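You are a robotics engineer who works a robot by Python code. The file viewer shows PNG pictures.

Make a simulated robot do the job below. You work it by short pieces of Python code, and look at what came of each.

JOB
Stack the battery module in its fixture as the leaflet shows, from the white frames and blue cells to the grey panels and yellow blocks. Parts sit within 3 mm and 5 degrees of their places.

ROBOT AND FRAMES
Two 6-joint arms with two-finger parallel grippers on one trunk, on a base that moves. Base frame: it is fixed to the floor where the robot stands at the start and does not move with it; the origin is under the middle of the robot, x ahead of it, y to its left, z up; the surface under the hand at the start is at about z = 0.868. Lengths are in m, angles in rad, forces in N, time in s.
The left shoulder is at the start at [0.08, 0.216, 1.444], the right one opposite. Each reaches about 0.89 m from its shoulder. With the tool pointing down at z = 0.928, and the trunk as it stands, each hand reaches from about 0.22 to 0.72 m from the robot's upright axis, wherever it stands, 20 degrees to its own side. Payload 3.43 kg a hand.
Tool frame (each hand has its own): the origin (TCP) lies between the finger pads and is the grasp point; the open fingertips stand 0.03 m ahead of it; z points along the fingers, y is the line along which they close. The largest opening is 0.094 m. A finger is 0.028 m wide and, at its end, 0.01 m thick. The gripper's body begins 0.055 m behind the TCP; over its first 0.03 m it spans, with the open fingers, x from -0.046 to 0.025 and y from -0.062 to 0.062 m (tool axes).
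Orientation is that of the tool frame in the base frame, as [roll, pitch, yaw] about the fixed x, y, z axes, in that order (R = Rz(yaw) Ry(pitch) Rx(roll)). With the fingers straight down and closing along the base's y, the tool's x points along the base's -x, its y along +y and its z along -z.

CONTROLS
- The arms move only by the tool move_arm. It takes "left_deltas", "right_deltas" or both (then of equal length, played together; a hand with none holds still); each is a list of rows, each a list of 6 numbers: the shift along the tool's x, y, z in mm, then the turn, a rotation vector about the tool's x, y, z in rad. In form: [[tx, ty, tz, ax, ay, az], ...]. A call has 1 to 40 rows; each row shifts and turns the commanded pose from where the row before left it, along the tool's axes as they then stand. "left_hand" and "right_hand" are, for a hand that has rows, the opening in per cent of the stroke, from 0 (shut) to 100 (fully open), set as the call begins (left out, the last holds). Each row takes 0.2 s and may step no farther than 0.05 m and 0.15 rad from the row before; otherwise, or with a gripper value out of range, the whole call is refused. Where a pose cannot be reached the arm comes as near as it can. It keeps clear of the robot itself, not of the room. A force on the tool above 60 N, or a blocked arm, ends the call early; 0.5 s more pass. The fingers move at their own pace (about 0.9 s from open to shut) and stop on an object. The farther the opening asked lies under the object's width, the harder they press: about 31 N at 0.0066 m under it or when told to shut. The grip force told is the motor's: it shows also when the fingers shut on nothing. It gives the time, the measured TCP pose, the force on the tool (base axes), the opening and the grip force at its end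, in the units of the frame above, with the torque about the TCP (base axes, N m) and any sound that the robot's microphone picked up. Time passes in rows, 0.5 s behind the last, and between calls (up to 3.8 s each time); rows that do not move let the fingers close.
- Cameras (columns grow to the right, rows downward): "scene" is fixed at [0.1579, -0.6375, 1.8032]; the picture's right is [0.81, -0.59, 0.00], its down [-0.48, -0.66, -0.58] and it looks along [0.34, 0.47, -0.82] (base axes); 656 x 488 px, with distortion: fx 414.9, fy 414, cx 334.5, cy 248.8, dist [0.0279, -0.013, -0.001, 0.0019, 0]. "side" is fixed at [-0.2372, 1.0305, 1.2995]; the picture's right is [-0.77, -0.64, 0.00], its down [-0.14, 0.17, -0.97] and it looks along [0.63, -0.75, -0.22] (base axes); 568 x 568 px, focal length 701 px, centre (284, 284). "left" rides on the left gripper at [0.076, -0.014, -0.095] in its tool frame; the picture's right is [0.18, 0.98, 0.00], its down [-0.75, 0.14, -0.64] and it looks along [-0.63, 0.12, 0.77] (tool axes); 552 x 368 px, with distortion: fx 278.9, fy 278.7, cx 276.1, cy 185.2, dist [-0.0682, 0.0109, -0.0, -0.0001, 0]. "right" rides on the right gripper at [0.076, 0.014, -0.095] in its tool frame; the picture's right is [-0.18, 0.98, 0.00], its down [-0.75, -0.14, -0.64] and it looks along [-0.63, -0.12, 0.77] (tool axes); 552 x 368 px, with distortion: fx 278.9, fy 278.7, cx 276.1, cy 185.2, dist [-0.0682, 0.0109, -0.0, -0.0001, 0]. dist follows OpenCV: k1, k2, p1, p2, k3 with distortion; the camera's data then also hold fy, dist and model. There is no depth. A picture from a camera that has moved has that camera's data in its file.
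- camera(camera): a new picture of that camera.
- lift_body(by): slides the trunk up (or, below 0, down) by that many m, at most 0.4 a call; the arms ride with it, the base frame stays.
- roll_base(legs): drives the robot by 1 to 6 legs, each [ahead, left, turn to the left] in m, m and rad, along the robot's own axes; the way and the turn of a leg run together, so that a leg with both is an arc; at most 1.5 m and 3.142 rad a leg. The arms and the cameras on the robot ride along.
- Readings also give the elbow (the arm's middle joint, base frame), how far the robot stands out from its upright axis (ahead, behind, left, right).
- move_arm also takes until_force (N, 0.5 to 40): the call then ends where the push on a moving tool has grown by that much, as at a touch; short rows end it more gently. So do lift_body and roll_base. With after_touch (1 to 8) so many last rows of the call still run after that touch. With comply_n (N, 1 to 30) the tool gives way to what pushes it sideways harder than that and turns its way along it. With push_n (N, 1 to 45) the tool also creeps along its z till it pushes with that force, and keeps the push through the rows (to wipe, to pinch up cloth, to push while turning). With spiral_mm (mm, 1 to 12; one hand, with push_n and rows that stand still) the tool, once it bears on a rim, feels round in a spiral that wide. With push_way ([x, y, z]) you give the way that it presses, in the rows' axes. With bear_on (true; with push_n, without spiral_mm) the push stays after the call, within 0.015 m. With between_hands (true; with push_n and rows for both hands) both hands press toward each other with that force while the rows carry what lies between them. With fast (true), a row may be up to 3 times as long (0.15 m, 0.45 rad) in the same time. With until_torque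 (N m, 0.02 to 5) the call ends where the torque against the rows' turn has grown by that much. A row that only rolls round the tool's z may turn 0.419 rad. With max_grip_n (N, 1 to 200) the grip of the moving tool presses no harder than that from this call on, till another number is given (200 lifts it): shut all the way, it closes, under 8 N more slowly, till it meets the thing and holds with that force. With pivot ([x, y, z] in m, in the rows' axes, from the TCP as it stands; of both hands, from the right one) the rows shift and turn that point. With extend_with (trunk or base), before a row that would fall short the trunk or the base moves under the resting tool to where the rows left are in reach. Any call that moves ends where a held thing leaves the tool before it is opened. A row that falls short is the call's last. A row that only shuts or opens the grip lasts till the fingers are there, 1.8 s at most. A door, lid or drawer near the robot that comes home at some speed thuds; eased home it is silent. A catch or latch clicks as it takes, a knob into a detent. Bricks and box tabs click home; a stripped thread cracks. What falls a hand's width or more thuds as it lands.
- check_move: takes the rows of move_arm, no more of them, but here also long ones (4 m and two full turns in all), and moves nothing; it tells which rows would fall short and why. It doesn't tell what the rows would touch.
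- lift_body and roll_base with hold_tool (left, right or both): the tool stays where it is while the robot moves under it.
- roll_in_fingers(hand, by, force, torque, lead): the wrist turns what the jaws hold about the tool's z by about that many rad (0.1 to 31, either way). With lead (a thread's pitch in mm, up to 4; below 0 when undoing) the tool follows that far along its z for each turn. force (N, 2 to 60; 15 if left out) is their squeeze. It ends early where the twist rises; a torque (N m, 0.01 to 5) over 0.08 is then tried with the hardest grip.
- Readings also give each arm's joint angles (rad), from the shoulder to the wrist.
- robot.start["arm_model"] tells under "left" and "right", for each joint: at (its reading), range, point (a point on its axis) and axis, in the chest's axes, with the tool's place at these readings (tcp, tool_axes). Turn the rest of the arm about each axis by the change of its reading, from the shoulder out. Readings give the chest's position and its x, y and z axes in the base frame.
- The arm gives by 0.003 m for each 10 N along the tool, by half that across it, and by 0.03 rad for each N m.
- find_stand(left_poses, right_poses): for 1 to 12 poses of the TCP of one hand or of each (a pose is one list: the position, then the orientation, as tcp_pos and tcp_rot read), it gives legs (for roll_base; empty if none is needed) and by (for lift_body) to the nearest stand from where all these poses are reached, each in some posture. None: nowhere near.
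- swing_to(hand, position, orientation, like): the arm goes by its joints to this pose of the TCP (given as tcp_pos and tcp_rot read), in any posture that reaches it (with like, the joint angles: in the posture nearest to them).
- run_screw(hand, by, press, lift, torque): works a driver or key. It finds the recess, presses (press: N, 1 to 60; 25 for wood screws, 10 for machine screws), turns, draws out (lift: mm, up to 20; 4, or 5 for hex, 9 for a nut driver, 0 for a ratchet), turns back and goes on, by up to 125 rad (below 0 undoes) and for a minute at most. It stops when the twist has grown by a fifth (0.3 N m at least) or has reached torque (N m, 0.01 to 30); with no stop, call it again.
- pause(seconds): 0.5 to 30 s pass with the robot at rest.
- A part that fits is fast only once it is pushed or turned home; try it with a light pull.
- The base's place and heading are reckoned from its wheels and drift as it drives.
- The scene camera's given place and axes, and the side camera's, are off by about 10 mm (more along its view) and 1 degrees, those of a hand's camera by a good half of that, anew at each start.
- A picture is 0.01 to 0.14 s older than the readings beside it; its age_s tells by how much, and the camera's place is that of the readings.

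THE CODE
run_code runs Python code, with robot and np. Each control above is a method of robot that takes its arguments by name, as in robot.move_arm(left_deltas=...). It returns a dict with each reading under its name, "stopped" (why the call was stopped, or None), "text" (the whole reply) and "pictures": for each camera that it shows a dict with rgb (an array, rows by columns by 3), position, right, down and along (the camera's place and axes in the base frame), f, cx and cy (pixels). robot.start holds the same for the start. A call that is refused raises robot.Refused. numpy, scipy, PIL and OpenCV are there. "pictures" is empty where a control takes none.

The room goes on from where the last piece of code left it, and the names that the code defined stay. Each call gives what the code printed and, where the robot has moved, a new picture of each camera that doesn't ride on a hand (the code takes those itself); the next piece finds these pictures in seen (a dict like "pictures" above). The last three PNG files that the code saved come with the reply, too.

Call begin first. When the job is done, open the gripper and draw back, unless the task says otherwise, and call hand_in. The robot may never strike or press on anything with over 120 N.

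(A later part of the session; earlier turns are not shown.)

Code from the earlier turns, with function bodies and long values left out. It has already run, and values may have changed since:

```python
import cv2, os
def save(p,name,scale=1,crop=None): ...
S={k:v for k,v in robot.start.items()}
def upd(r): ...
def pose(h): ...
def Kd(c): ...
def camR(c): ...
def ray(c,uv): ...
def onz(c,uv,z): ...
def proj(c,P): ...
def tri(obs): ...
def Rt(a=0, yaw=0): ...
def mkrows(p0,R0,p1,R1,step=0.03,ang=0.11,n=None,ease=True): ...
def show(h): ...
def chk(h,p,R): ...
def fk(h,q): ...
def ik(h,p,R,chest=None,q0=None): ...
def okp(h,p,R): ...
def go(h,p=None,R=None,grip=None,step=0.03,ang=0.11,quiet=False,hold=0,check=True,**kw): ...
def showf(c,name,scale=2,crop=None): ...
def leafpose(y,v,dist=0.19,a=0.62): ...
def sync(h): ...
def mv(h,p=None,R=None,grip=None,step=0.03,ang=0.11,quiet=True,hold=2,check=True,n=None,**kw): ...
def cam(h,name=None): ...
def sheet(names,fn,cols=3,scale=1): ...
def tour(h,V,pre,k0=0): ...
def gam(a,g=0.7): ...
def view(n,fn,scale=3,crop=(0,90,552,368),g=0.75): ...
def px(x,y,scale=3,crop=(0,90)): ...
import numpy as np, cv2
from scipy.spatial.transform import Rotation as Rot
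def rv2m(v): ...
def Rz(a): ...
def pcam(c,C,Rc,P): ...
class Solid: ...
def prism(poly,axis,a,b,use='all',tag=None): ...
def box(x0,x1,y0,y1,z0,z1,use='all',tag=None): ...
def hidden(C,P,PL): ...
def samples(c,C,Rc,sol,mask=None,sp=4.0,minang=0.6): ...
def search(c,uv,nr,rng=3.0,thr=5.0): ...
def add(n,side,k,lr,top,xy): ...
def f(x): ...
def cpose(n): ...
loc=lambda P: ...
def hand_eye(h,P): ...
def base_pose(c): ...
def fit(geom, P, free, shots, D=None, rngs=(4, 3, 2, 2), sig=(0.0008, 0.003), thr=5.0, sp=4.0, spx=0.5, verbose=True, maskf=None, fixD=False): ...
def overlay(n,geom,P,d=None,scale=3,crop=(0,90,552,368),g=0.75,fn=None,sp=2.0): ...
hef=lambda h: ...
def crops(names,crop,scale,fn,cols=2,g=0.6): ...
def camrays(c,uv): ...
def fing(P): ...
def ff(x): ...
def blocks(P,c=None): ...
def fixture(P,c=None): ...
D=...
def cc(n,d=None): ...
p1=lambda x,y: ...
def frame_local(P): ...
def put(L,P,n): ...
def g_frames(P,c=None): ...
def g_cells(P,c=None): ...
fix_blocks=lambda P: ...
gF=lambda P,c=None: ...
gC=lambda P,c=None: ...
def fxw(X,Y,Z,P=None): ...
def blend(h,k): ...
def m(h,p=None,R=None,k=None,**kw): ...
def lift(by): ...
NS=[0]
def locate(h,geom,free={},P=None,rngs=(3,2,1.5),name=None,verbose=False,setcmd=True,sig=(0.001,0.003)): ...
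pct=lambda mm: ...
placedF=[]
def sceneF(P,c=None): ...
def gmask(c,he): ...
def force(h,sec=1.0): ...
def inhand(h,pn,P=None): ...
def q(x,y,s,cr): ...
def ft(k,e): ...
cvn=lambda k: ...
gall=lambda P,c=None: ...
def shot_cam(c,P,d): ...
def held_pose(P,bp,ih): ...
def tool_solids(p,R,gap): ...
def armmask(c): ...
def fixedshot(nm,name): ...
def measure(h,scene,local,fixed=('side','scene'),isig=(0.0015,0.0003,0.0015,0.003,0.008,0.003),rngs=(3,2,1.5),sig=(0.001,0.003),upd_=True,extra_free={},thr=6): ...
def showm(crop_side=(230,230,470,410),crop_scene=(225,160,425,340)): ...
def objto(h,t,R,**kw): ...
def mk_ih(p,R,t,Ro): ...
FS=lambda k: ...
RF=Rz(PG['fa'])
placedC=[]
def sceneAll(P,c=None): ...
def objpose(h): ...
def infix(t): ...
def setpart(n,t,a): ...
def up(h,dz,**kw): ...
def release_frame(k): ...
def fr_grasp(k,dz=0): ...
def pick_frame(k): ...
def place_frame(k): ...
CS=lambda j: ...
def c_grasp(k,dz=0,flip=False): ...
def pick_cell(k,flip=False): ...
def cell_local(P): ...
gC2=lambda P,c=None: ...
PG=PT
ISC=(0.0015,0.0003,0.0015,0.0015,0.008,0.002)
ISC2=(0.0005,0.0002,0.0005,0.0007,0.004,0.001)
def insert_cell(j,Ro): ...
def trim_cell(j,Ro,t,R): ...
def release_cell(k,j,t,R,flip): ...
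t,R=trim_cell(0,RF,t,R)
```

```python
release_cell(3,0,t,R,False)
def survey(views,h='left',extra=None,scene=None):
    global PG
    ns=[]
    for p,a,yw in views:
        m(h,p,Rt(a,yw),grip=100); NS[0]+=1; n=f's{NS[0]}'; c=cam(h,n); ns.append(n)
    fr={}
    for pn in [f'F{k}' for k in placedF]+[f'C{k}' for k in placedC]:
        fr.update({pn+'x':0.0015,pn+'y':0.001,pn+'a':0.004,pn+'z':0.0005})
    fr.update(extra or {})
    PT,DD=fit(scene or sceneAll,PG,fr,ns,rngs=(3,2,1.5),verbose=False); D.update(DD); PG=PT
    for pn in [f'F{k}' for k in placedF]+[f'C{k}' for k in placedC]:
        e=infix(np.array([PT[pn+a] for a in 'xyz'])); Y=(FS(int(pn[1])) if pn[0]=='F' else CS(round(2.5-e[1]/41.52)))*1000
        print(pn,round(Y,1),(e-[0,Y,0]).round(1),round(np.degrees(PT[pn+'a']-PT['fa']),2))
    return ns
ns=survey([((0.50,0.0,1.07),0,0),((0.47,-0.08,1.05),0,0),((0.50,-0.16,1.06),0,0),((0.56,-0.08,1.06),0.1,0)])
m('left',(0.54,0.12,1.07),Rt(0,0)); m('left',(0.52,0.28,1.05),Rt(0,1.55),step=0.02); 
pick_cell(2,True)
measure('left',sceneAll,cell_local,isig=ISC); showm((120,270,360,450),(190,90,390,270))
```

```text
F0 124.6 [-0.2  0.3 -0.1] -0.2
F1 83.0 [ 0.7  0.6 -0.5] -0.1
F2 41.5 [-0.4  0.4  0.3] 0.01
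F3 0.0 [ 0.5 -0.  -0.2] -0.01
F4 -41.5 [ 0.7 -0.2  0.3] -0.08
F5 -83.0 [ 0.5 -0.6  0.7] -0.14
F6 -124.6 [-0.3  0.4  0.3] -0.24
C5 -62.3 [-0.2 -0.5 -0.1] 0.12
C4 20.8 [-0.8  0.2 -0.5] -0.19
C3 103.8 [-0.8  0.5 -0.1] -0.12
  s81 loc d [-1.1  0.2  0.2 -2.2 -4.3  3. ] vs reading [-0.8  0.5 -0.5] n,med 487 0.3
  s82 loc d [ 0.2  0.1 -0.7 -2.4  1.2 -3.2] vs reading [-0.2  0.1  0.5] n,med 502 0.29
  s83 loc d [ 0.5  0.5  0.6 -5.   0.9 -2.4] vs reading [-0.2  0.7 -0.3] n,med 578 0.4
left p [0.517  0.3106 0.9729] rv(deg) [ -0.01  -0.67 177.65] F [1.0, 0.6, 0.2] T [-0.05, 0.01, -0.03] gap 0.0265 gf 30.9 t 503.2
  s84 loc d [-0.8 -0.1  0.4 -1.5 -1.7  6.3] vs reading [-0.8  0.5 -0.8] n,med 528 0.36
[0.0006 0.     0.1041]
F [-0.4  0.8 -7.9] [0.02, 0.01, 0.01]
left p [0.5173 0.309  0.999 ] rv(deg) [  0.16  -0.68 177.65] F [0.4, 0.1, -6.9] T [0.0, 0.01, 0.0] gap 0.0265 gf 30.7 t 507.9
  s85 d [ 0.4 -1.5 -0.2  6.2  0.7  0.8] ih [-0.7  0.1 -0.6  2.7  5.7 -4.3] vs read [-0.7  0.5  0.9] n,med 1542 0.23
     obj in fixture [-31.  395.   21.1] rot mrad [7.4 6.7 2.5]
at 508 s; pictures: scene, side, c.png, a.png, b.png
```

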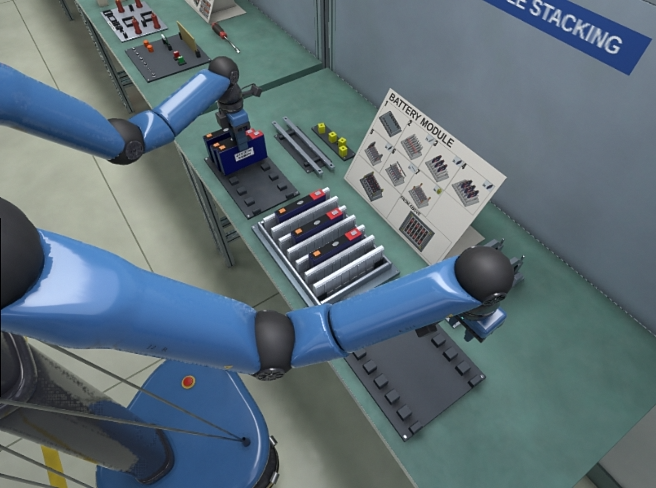

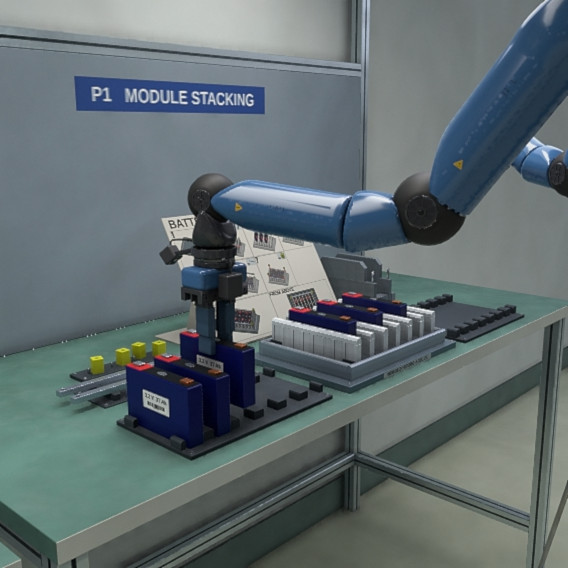

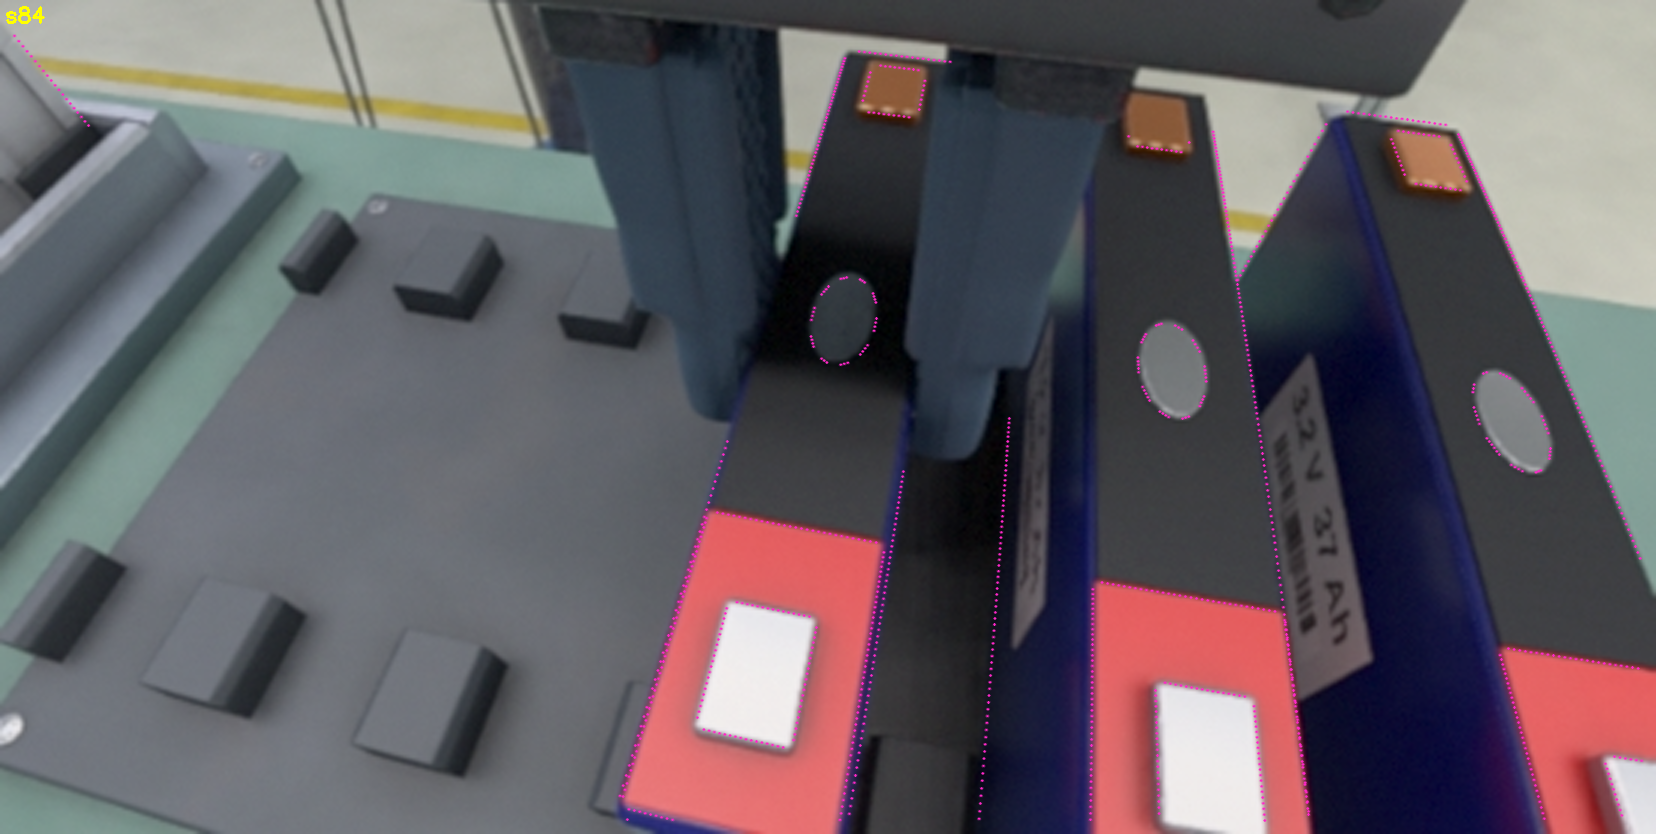

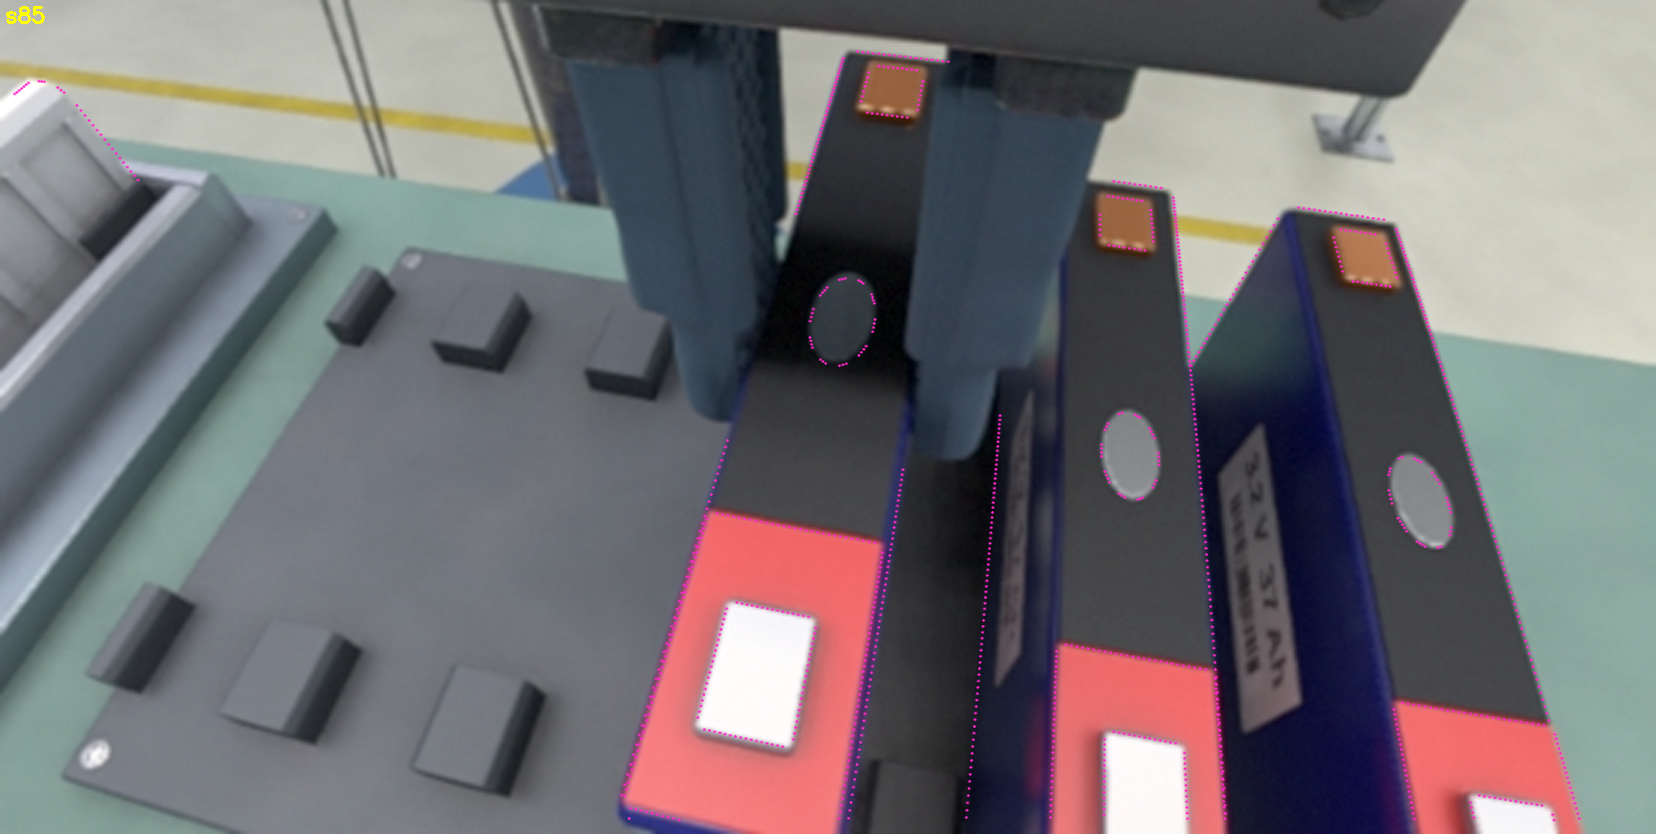

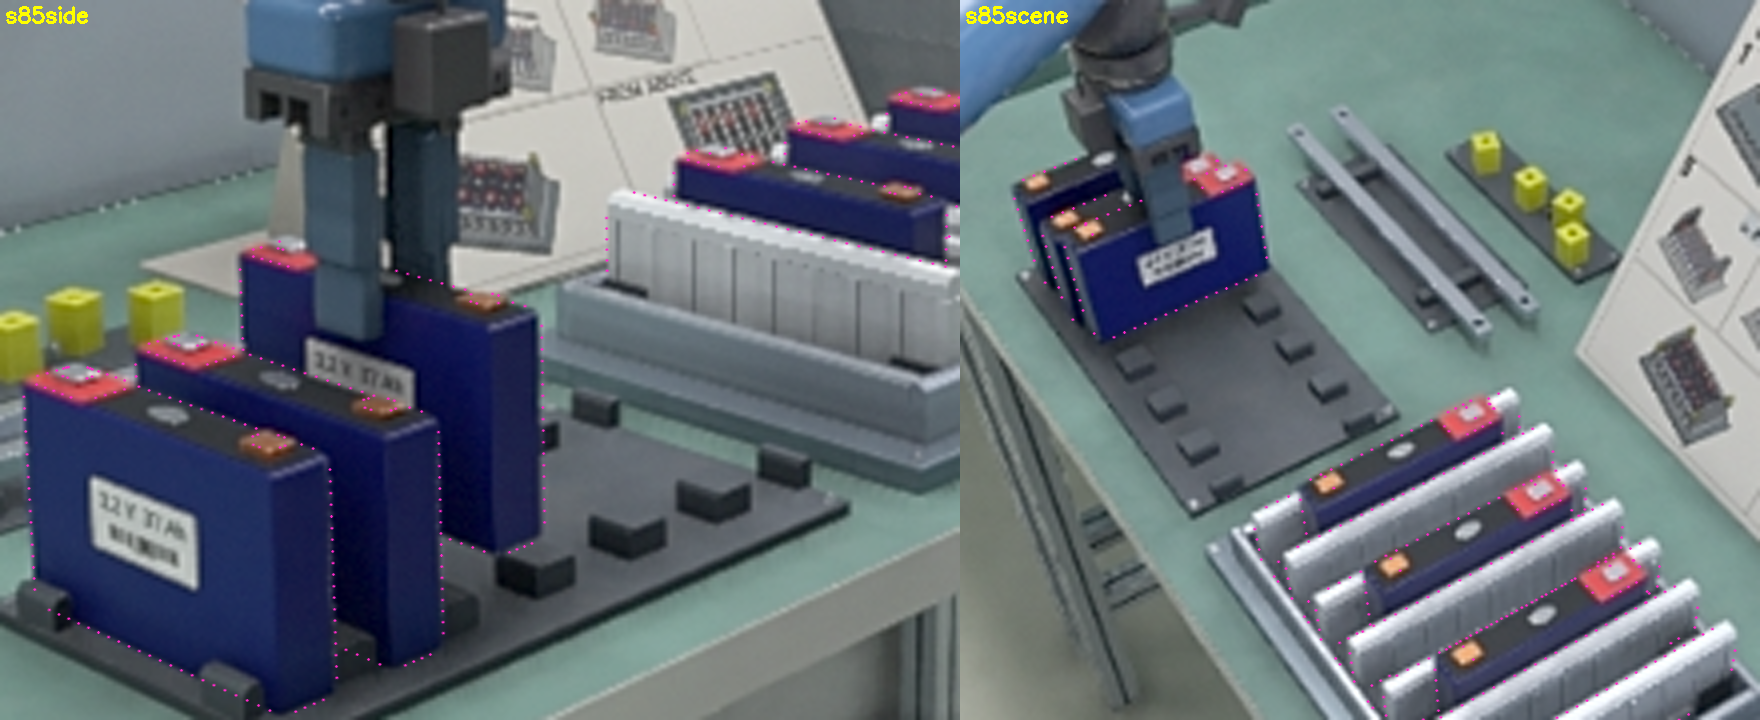

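```python
RFf=Rz(PG['fa']+np.pi)
def carry_flip(j,zend=0.108):
    h='left'; t,R=objpose(h)
    objto(h,np.r_[t[:2],PG['fz']+0.108],R,step=0.018)
    objto(h,[0.555,0.25,PG['fz']+0.112],Rz(PG['fa']-np.pi/2+0.02),step=0.02,ang=0.09)
    objto(h,[0.555,0.15,PG['fz']+0.112],RFf,step=0.02,ang=0.09)
    objto(h,fxw(0,CS(j),zend),RFf,step=0.025); show(h)
carry_flip(5,0.13)
lift(-0.045)
measure('left',sceneAll,cell_local,isig=ISC); showm()
```

```text
left p [ 0.5261 -0.1907  1.1083] rv(deg) [ 0.27  0.45 -2.27] F [0.3, -0.6, -7.5] T [0.01, 0.01, -0.04] gap 0.0265 gf 30.6 t 523.3
trunk [-0.792, 0.048] None
  s86 d [-0.5  0.2  0.8  0.2 -0.5  3.4] ih [-0.2  0.   0.   0.5 -0.1  0.2] vs read [-0.5  0.2  0.8] n,med 1687 0.21
     obj in fixture [   0.4 -104.7   84.8] rot mrad [   -0.3     2.6 -3138.7]
at 525 s; pictures: scene, side, a.png, b.png
```

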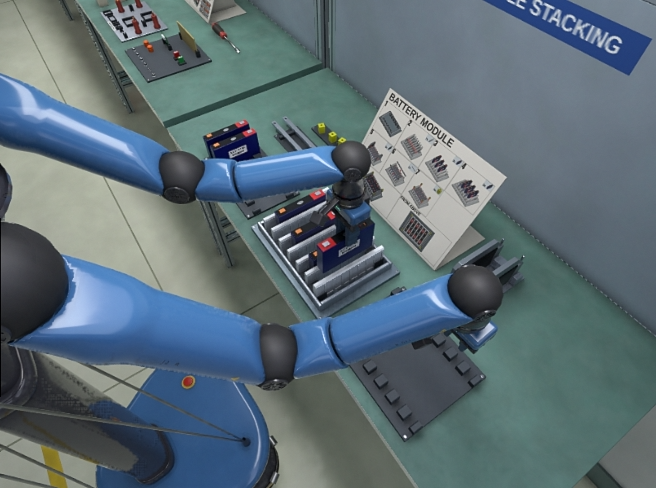

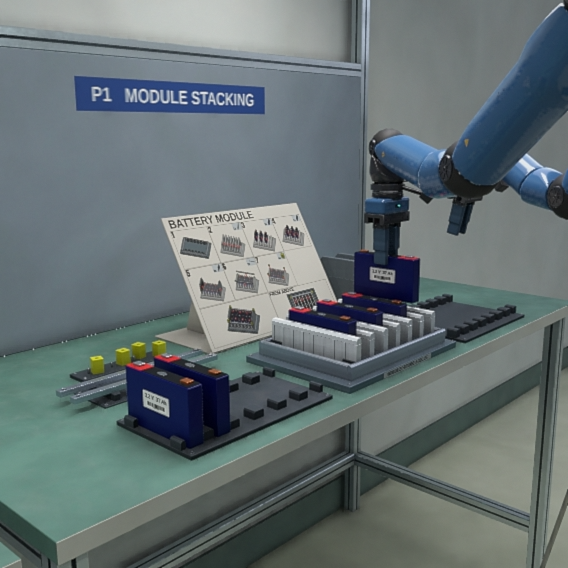

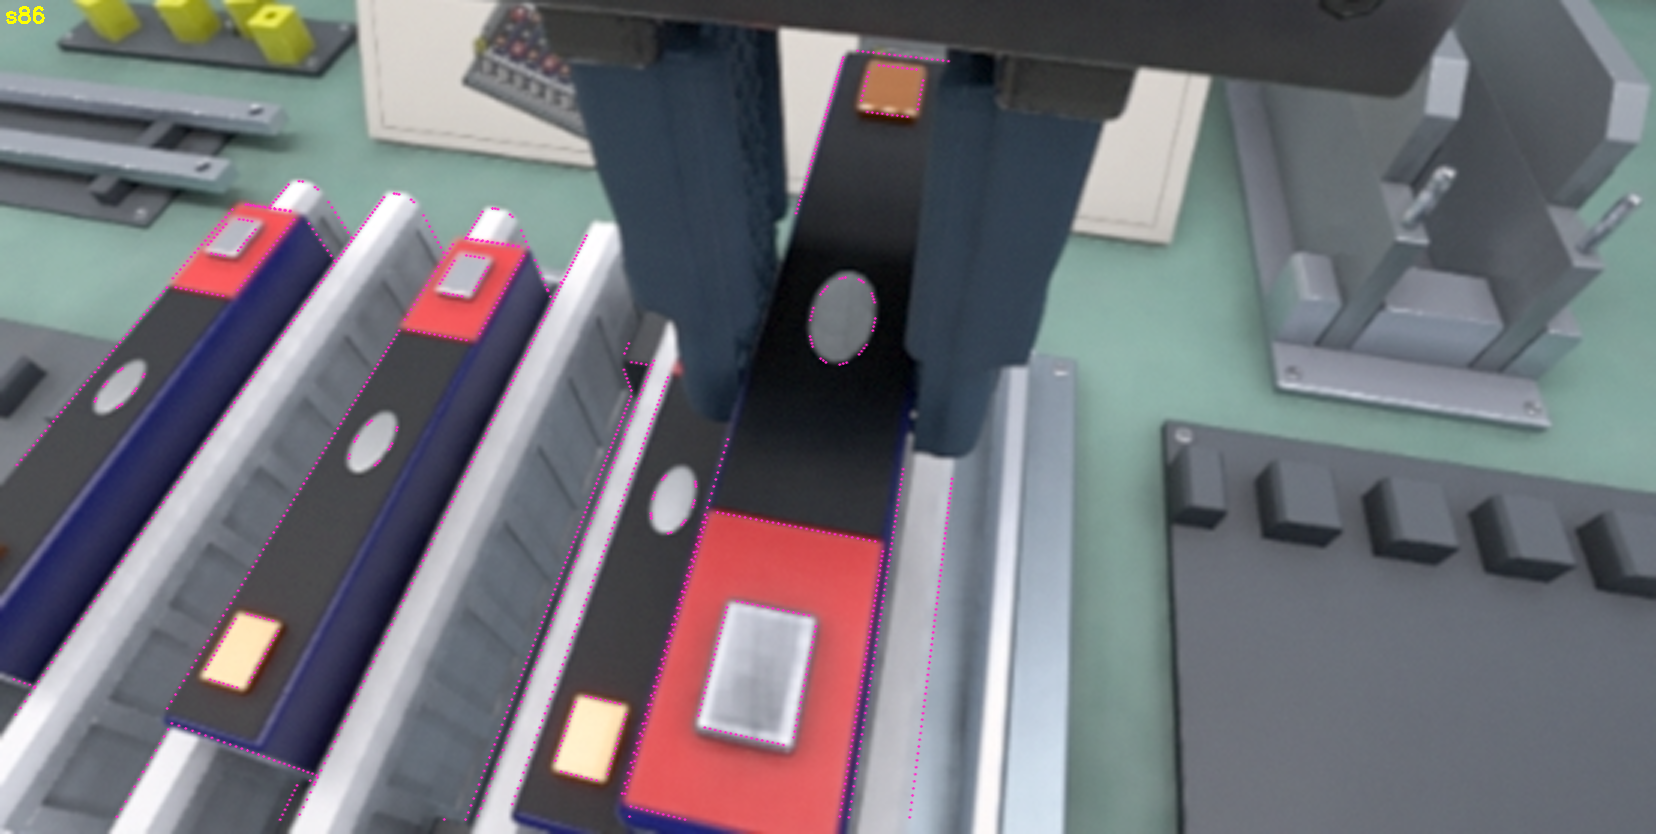

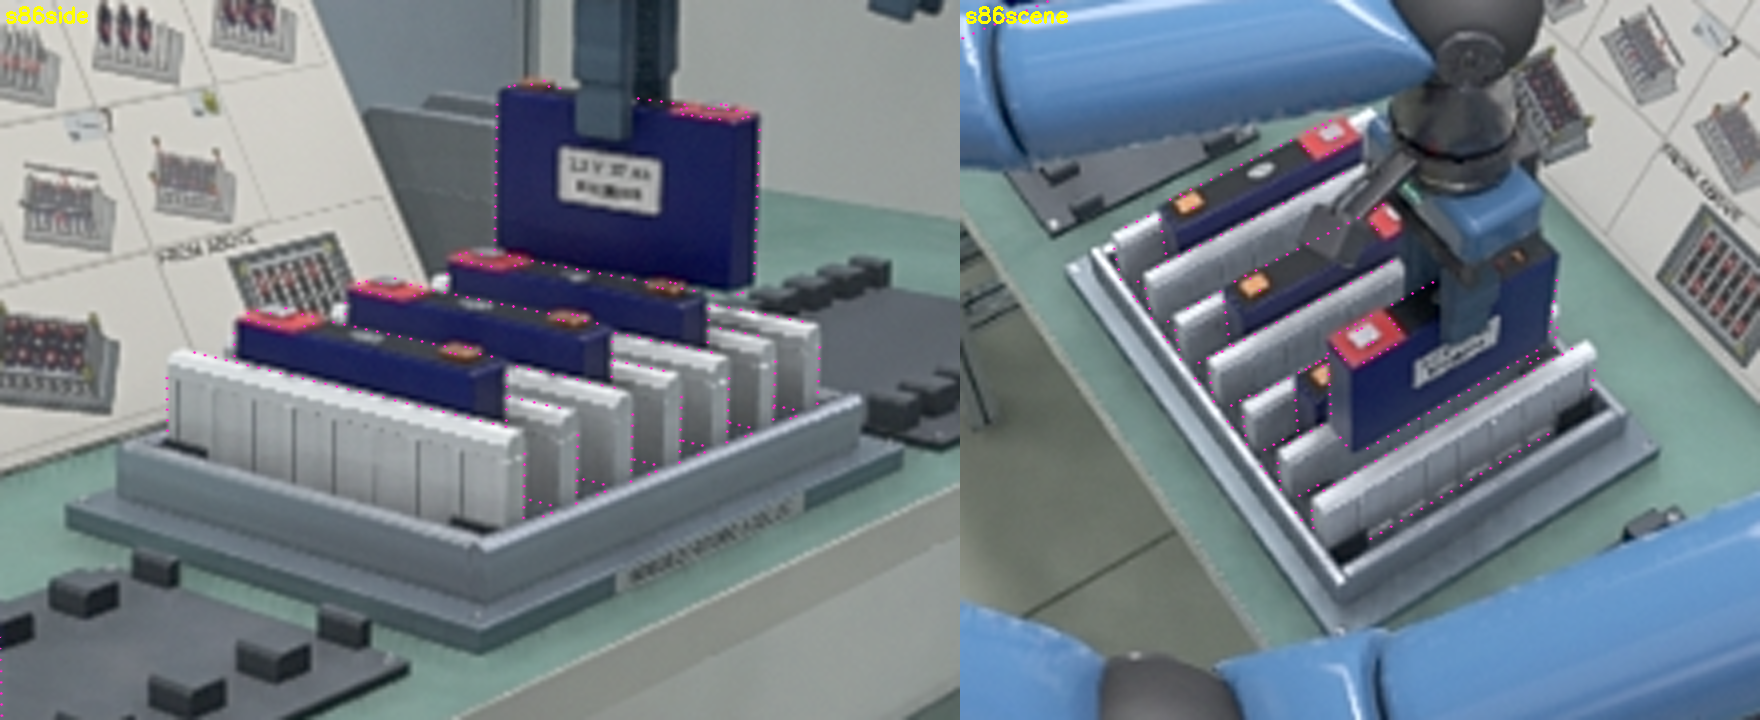

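```python
t,R=insert_cell(5,RFf); t,R=trim_cell(5,RFf,t,R); showm()
```

```text
s87 d [ 0.6  0.9 -0.2  1.6 -0.4  2.8] ih [-0.2  0.   0.1 -0.1  2.  -0.4] vs read [ 0.6 -0.8  0.4] n,med 1705 0.21
     obj in fixture [   0.7 -102.7   73.9] rot mrad [    3.7     2.8 -3139.2]
  s88 d [-0.4 -0.5  1.   1.6 -0.2 -5.6] ih [-0.1  0.  -0.   0.1  0.6 -0.1] vs read [ 0.4 -0.7  1. ] n,med 1724 0.21
     obj in fixture [  -0.3 -104.1   75. ] rot mrad [  -1.1   -2.4 3135.9]
left p [ 0.5271 -0.1891  1.01  ] rv(deg) [ 0.27  0.57 -2.27] F [0.5, 0.0, -8.0] T [0.01, -0.01, 0.02] gap 0.0265 gf 31.2 t 530.1
  s89 d [-0.3 -0.2 -0.9 -0.2 -0.9 -4. ] ih [ 0.   0.   0.   0.1 -0.1 -0.4] vs read [-1.1 -0.9  0.8] n,med 1683 0.22
     obj in fixture [  -0.2 -104.1   32.2] rot mrad [  -1.4    0.3 3137.2]
STOPPED: stopped in row 13 (left hand): the force on the tool changed by as much as was asked; the commanded pose now lies on the row's line, as far along as the tool got
left p [ 0.5268 -0.1892  0.9787] rv(deg) [-0.03  0.06 -2.04] F [0.1, 0.4, -5.2] T [-0.09, -0.24, -0.05] gap 0.0265 gf 30.8 t 533.9
  s90 d [-0.6 -0.3 -1.5 -1.6 -3.4 -1.9] ih [ 0.1 -0.   0.1 -0.1 -0.5 -0.1] vs read [-0.6 -0.3 -1.5] n,med 1598 0.25
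     obj in fixture [   1.  -104.1   -1.3] rot mrad [   18.5    -8.1 -3140.9]
at 534 s; pictures: scene, side, a.png, b.png
```

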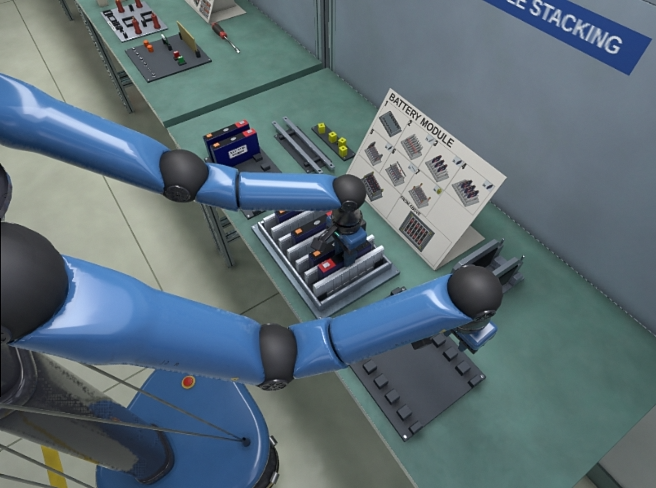

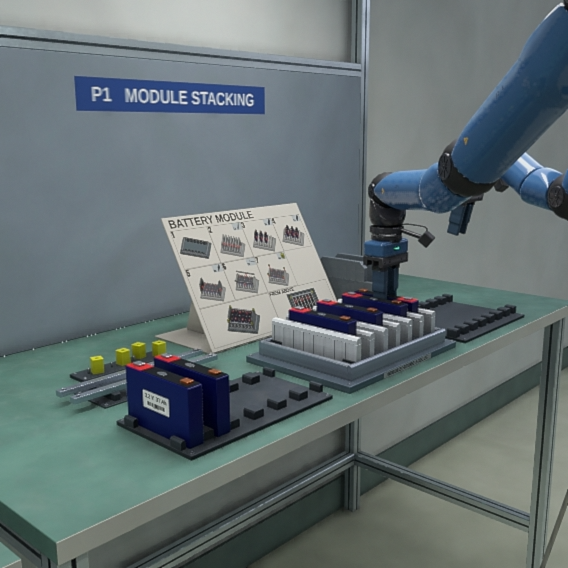

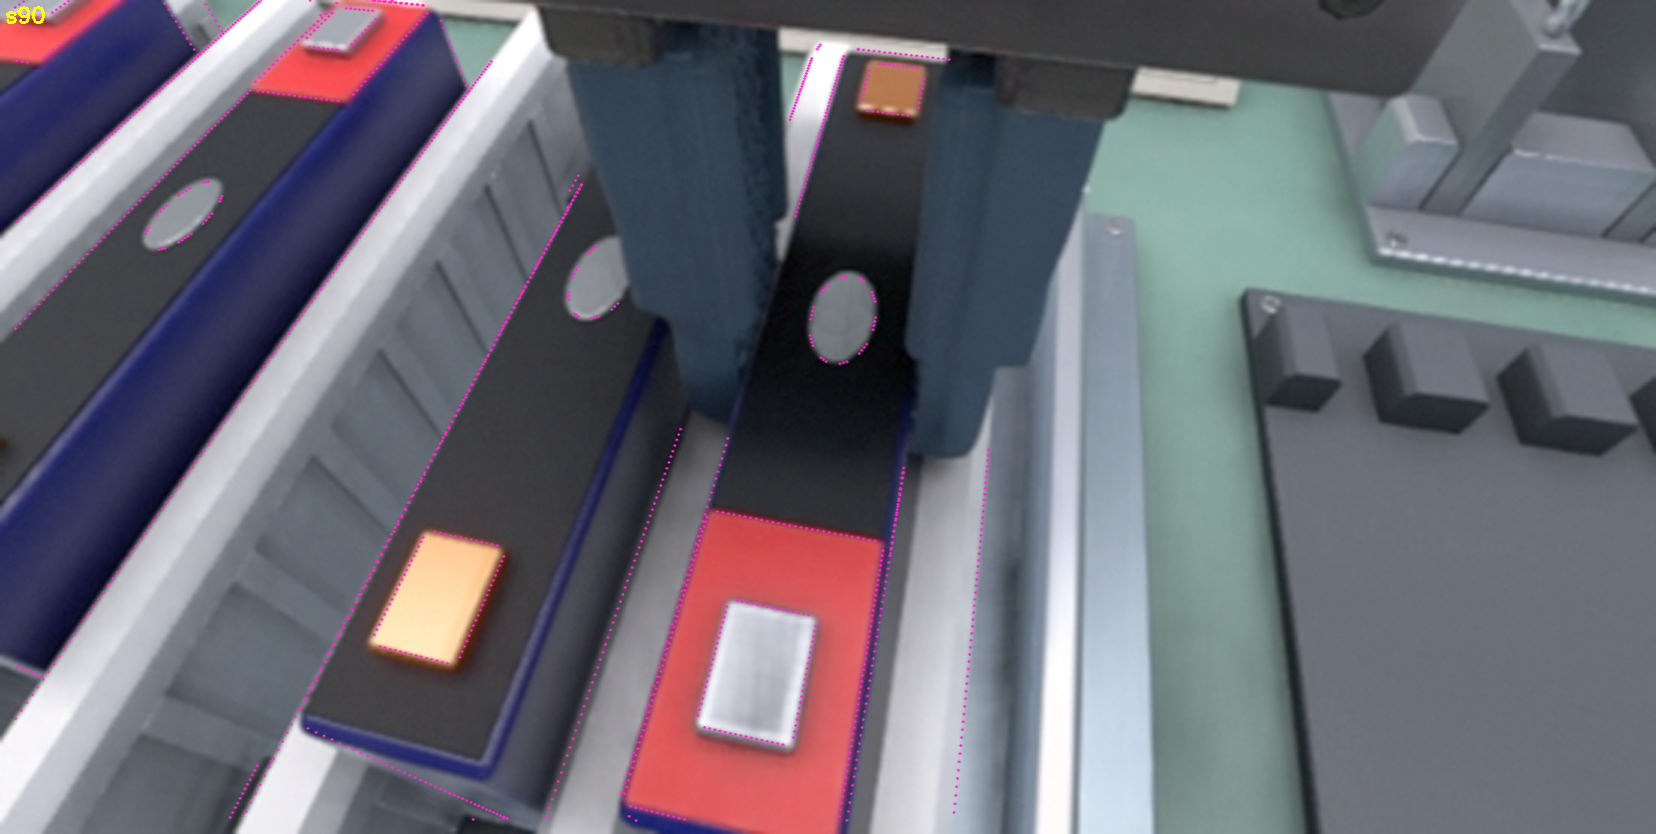

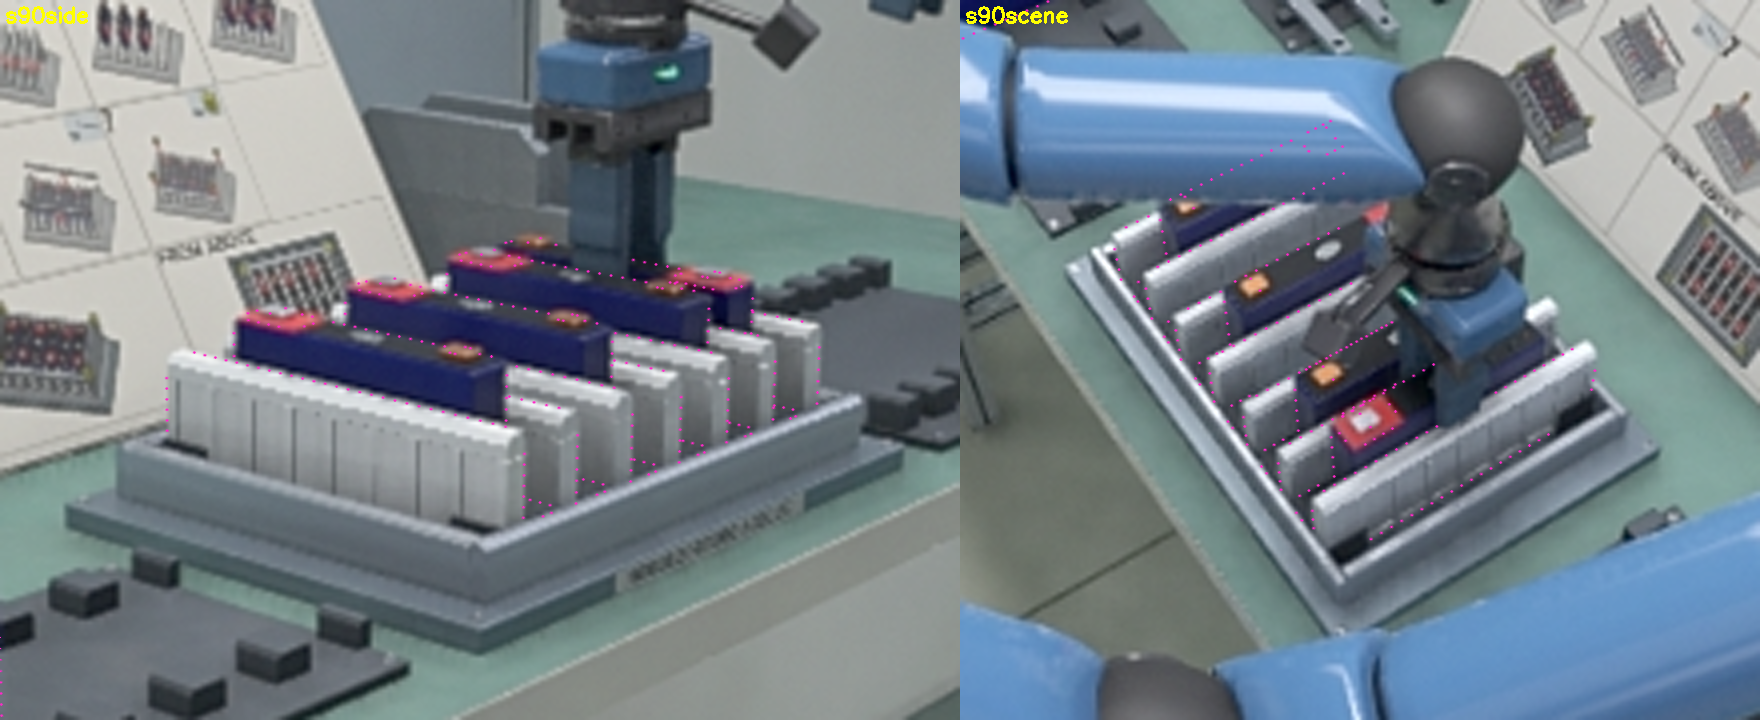

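```python
def release_cell(k,j,t,R,flip):
    m('left',grip=pct(30.7),hold=4); print('open',S['left_finger_gap'],S['left_force']); up('left',0.022,step=0.006); print(S['left_force']); up('left',0.035,step=0.02)
    tt=t+R[:,2]*0.06; tt[2]=PG['fz']; setpart(f'C{k}',tt,PG['fa']+(np.pi if flip else 0)); placedC.append(k)
release_cell(2,5,t,R,True)
lift(0.045)
m('left',(0.54,0.12,1.07),Rt(0,0)); m('left',(0.52,0.30,1.05),Rt(0,1.55),step=0.02); 
pick_cell(1,True)
measure('left',sceneAll,cell_local,isig=ISC)
carry_flip(3)
objto('left',fxw(0,CS(3),0.08),RFf,step=0.01)
measure('left',sceneAll,cell_local,isig=ISC)
t,R=insert_cell(3,RFf); t,R=trim_cell(3,RFf,t,R); showm(); os.remove('c.png')
```

```text
open 0.0305 [-0.2, 1.0, 0.2]
[0.0, 0.2, 0.3]
trunk [-0.839, 0.001] None
  s91 loc d [-0.8 -1.8  0.2 -2.6 -1.3  4.3] vs reading [-1.3 -0.3  0.9] n,med 343 0.27
  s92 loc d [ 0.5  0.7  0.7 -2.1 -1.  -4.1] vs reading [-1.  -0.3 -0.1] n,med 345 0.27
  s93 loc d [-0.2  0.2 -0.8 -0.9  6.8  3.5] vs reading [-1.7  0.8 -0. ] n,med 416 0.21
left p [0.5195 0.3626 0.9718] rv(deg) [ -0.1   -0.49 177.19] F [0.5, 0.9, 1.0] T [-0.02, -0.04, 0.03] gap 0.0265 gf 30.8 t 558.3
  s94 loc d [-0.4 -0.1  0.2  0.1 -0.7 -3. ] vs reading [-0.8  0.2  0.2] n,med 369 0.22
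[0.0004 0.     0.104 ]
F [ 0.4 -0.2 -7.6] [0.01, -0.05, 0.02]
left p [0.5179 0.3626 1.    ] rv(deg) [  0.08  -0.5  177.19] F [-0.3, -0.3, -8.5] T [-0.01, -0.01, -0.02] gap 0.0265 gf 31.3 t 562.9
  s95 d [-1.2 -0.1  1.2  6.4 -5.  -1.8] ih [-0.9  0.1 -0.9  2.3  7.   1.4] vs read [-0.4  0.1  1.2] n,med 1295 0.24
     obj in fixture [-32.2 448.4  22.3] rot mrad [ 9.   2.3 -2.7]
left p [ 0.53   -0.1081  1.0862] rv(deg) [ 0.21  0.34 -2.5 ] F [-0.1, -0.1, -8.0] T [-0.02, 0.0, 0.01] gap 0.0265 gf 30.8 t 576.9
  s96 d [0.5 0.5 0.3 1.3 0.5 1.5] ih [-0.2  0.1  0.1  1.4  0.2 -1.1] vs read [ 0.4 -0.4  0.3] n,med 1776 0.26
     obj in fixture [  0.6 -20.2  80.4] rot mrad [   -0.5    -0.1 -3141.2]
  s97 d [-0.4 -1.  -1.  -0.1 -0.3  0.5] ih [ 0.   0.1  0.   0.6 -0.  -0.1] vs read [1.2 0.6 0.3] n,med 1793 0.26
     obj in fixture [ -0.3 -21.8  73. ] rot mrad [    0.4    -1.1 -3141.3]
  s98 d [ 0.4  0.4  1.1 -0.6 -0.3  0.2] ih [-0.1  0.   0.   0.3  0.8 -0.1] vs read [ 1.1 -0.4  0.6] n,med 1814 0.26
     obj in fixture [  0.5 -20.5  75.1] rot mrad [    1.8    -1.5 -3141.5]
left p [ 0.5288 -0.1081  1.0117] rv(deg) [ 0.22  0.45 -2.5 ] F [-0.2, -1.4, -7.7] T [0.03, 0.0, -0.01] gap 0.0265 gf 30.8 t 582.6
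  s99 d [-1.3 -0.5  1.2 -4.7 -3.4 -1.5] ih [ 0.   0.  -0.1  0.1 -0.4 -0.5] vs read [-0.4  0.8  1.3] n,med 1912 0.3
     obj in fixture [ -0.9 -21.8  34.1] rot mrad [  -5.     7.3 3139.6]
STOPPED: stopped in row 12 (left hand): the force on the tool changed by as much as was asked; the commanded pose now lies on the row's line, as far along as the tool got
left p [ 0.5314 -0.1082  0.9772] rv(deg) [ 0.5   0.39 -2.61] F [0.4, 0.1, -5.4] T [-0.05, -0.26, 0.02] gap 0.0265 gf 30.9 t 586.3
  s100 d [-0.7  0.8  1.1  2.3 -0.2  3.1] ih [-0.1  0.  -0.   0.3  1.6 -0.1] vs read [-0.7  0.8  1.1] n,med 1826 0.33
     obj in fixture [  1.4 -20.7  -0.6] rot mrad [    4.8     9.2 -3141.4]
STOPPED: stopped in row 6 (left hand): the force on the tool changed by as much as was asked; the commanded pose now lies on the row's line, as far along as the tool got
  s101 d [ 0.2 -1.   1.2  0.5 -2.5 -0.4] ih [-0.1 -0.  -0.  -0.   2.1 -0.4] vs read [ 0.2 -1.   1.2] n,med 1720 0.28
     obj in fixture [  0.6 -20.2  -1. ] rot mrad [ -13.3    1.2 3137.9]
at 589 s; pictures: scene, side, a.png, b.png
```

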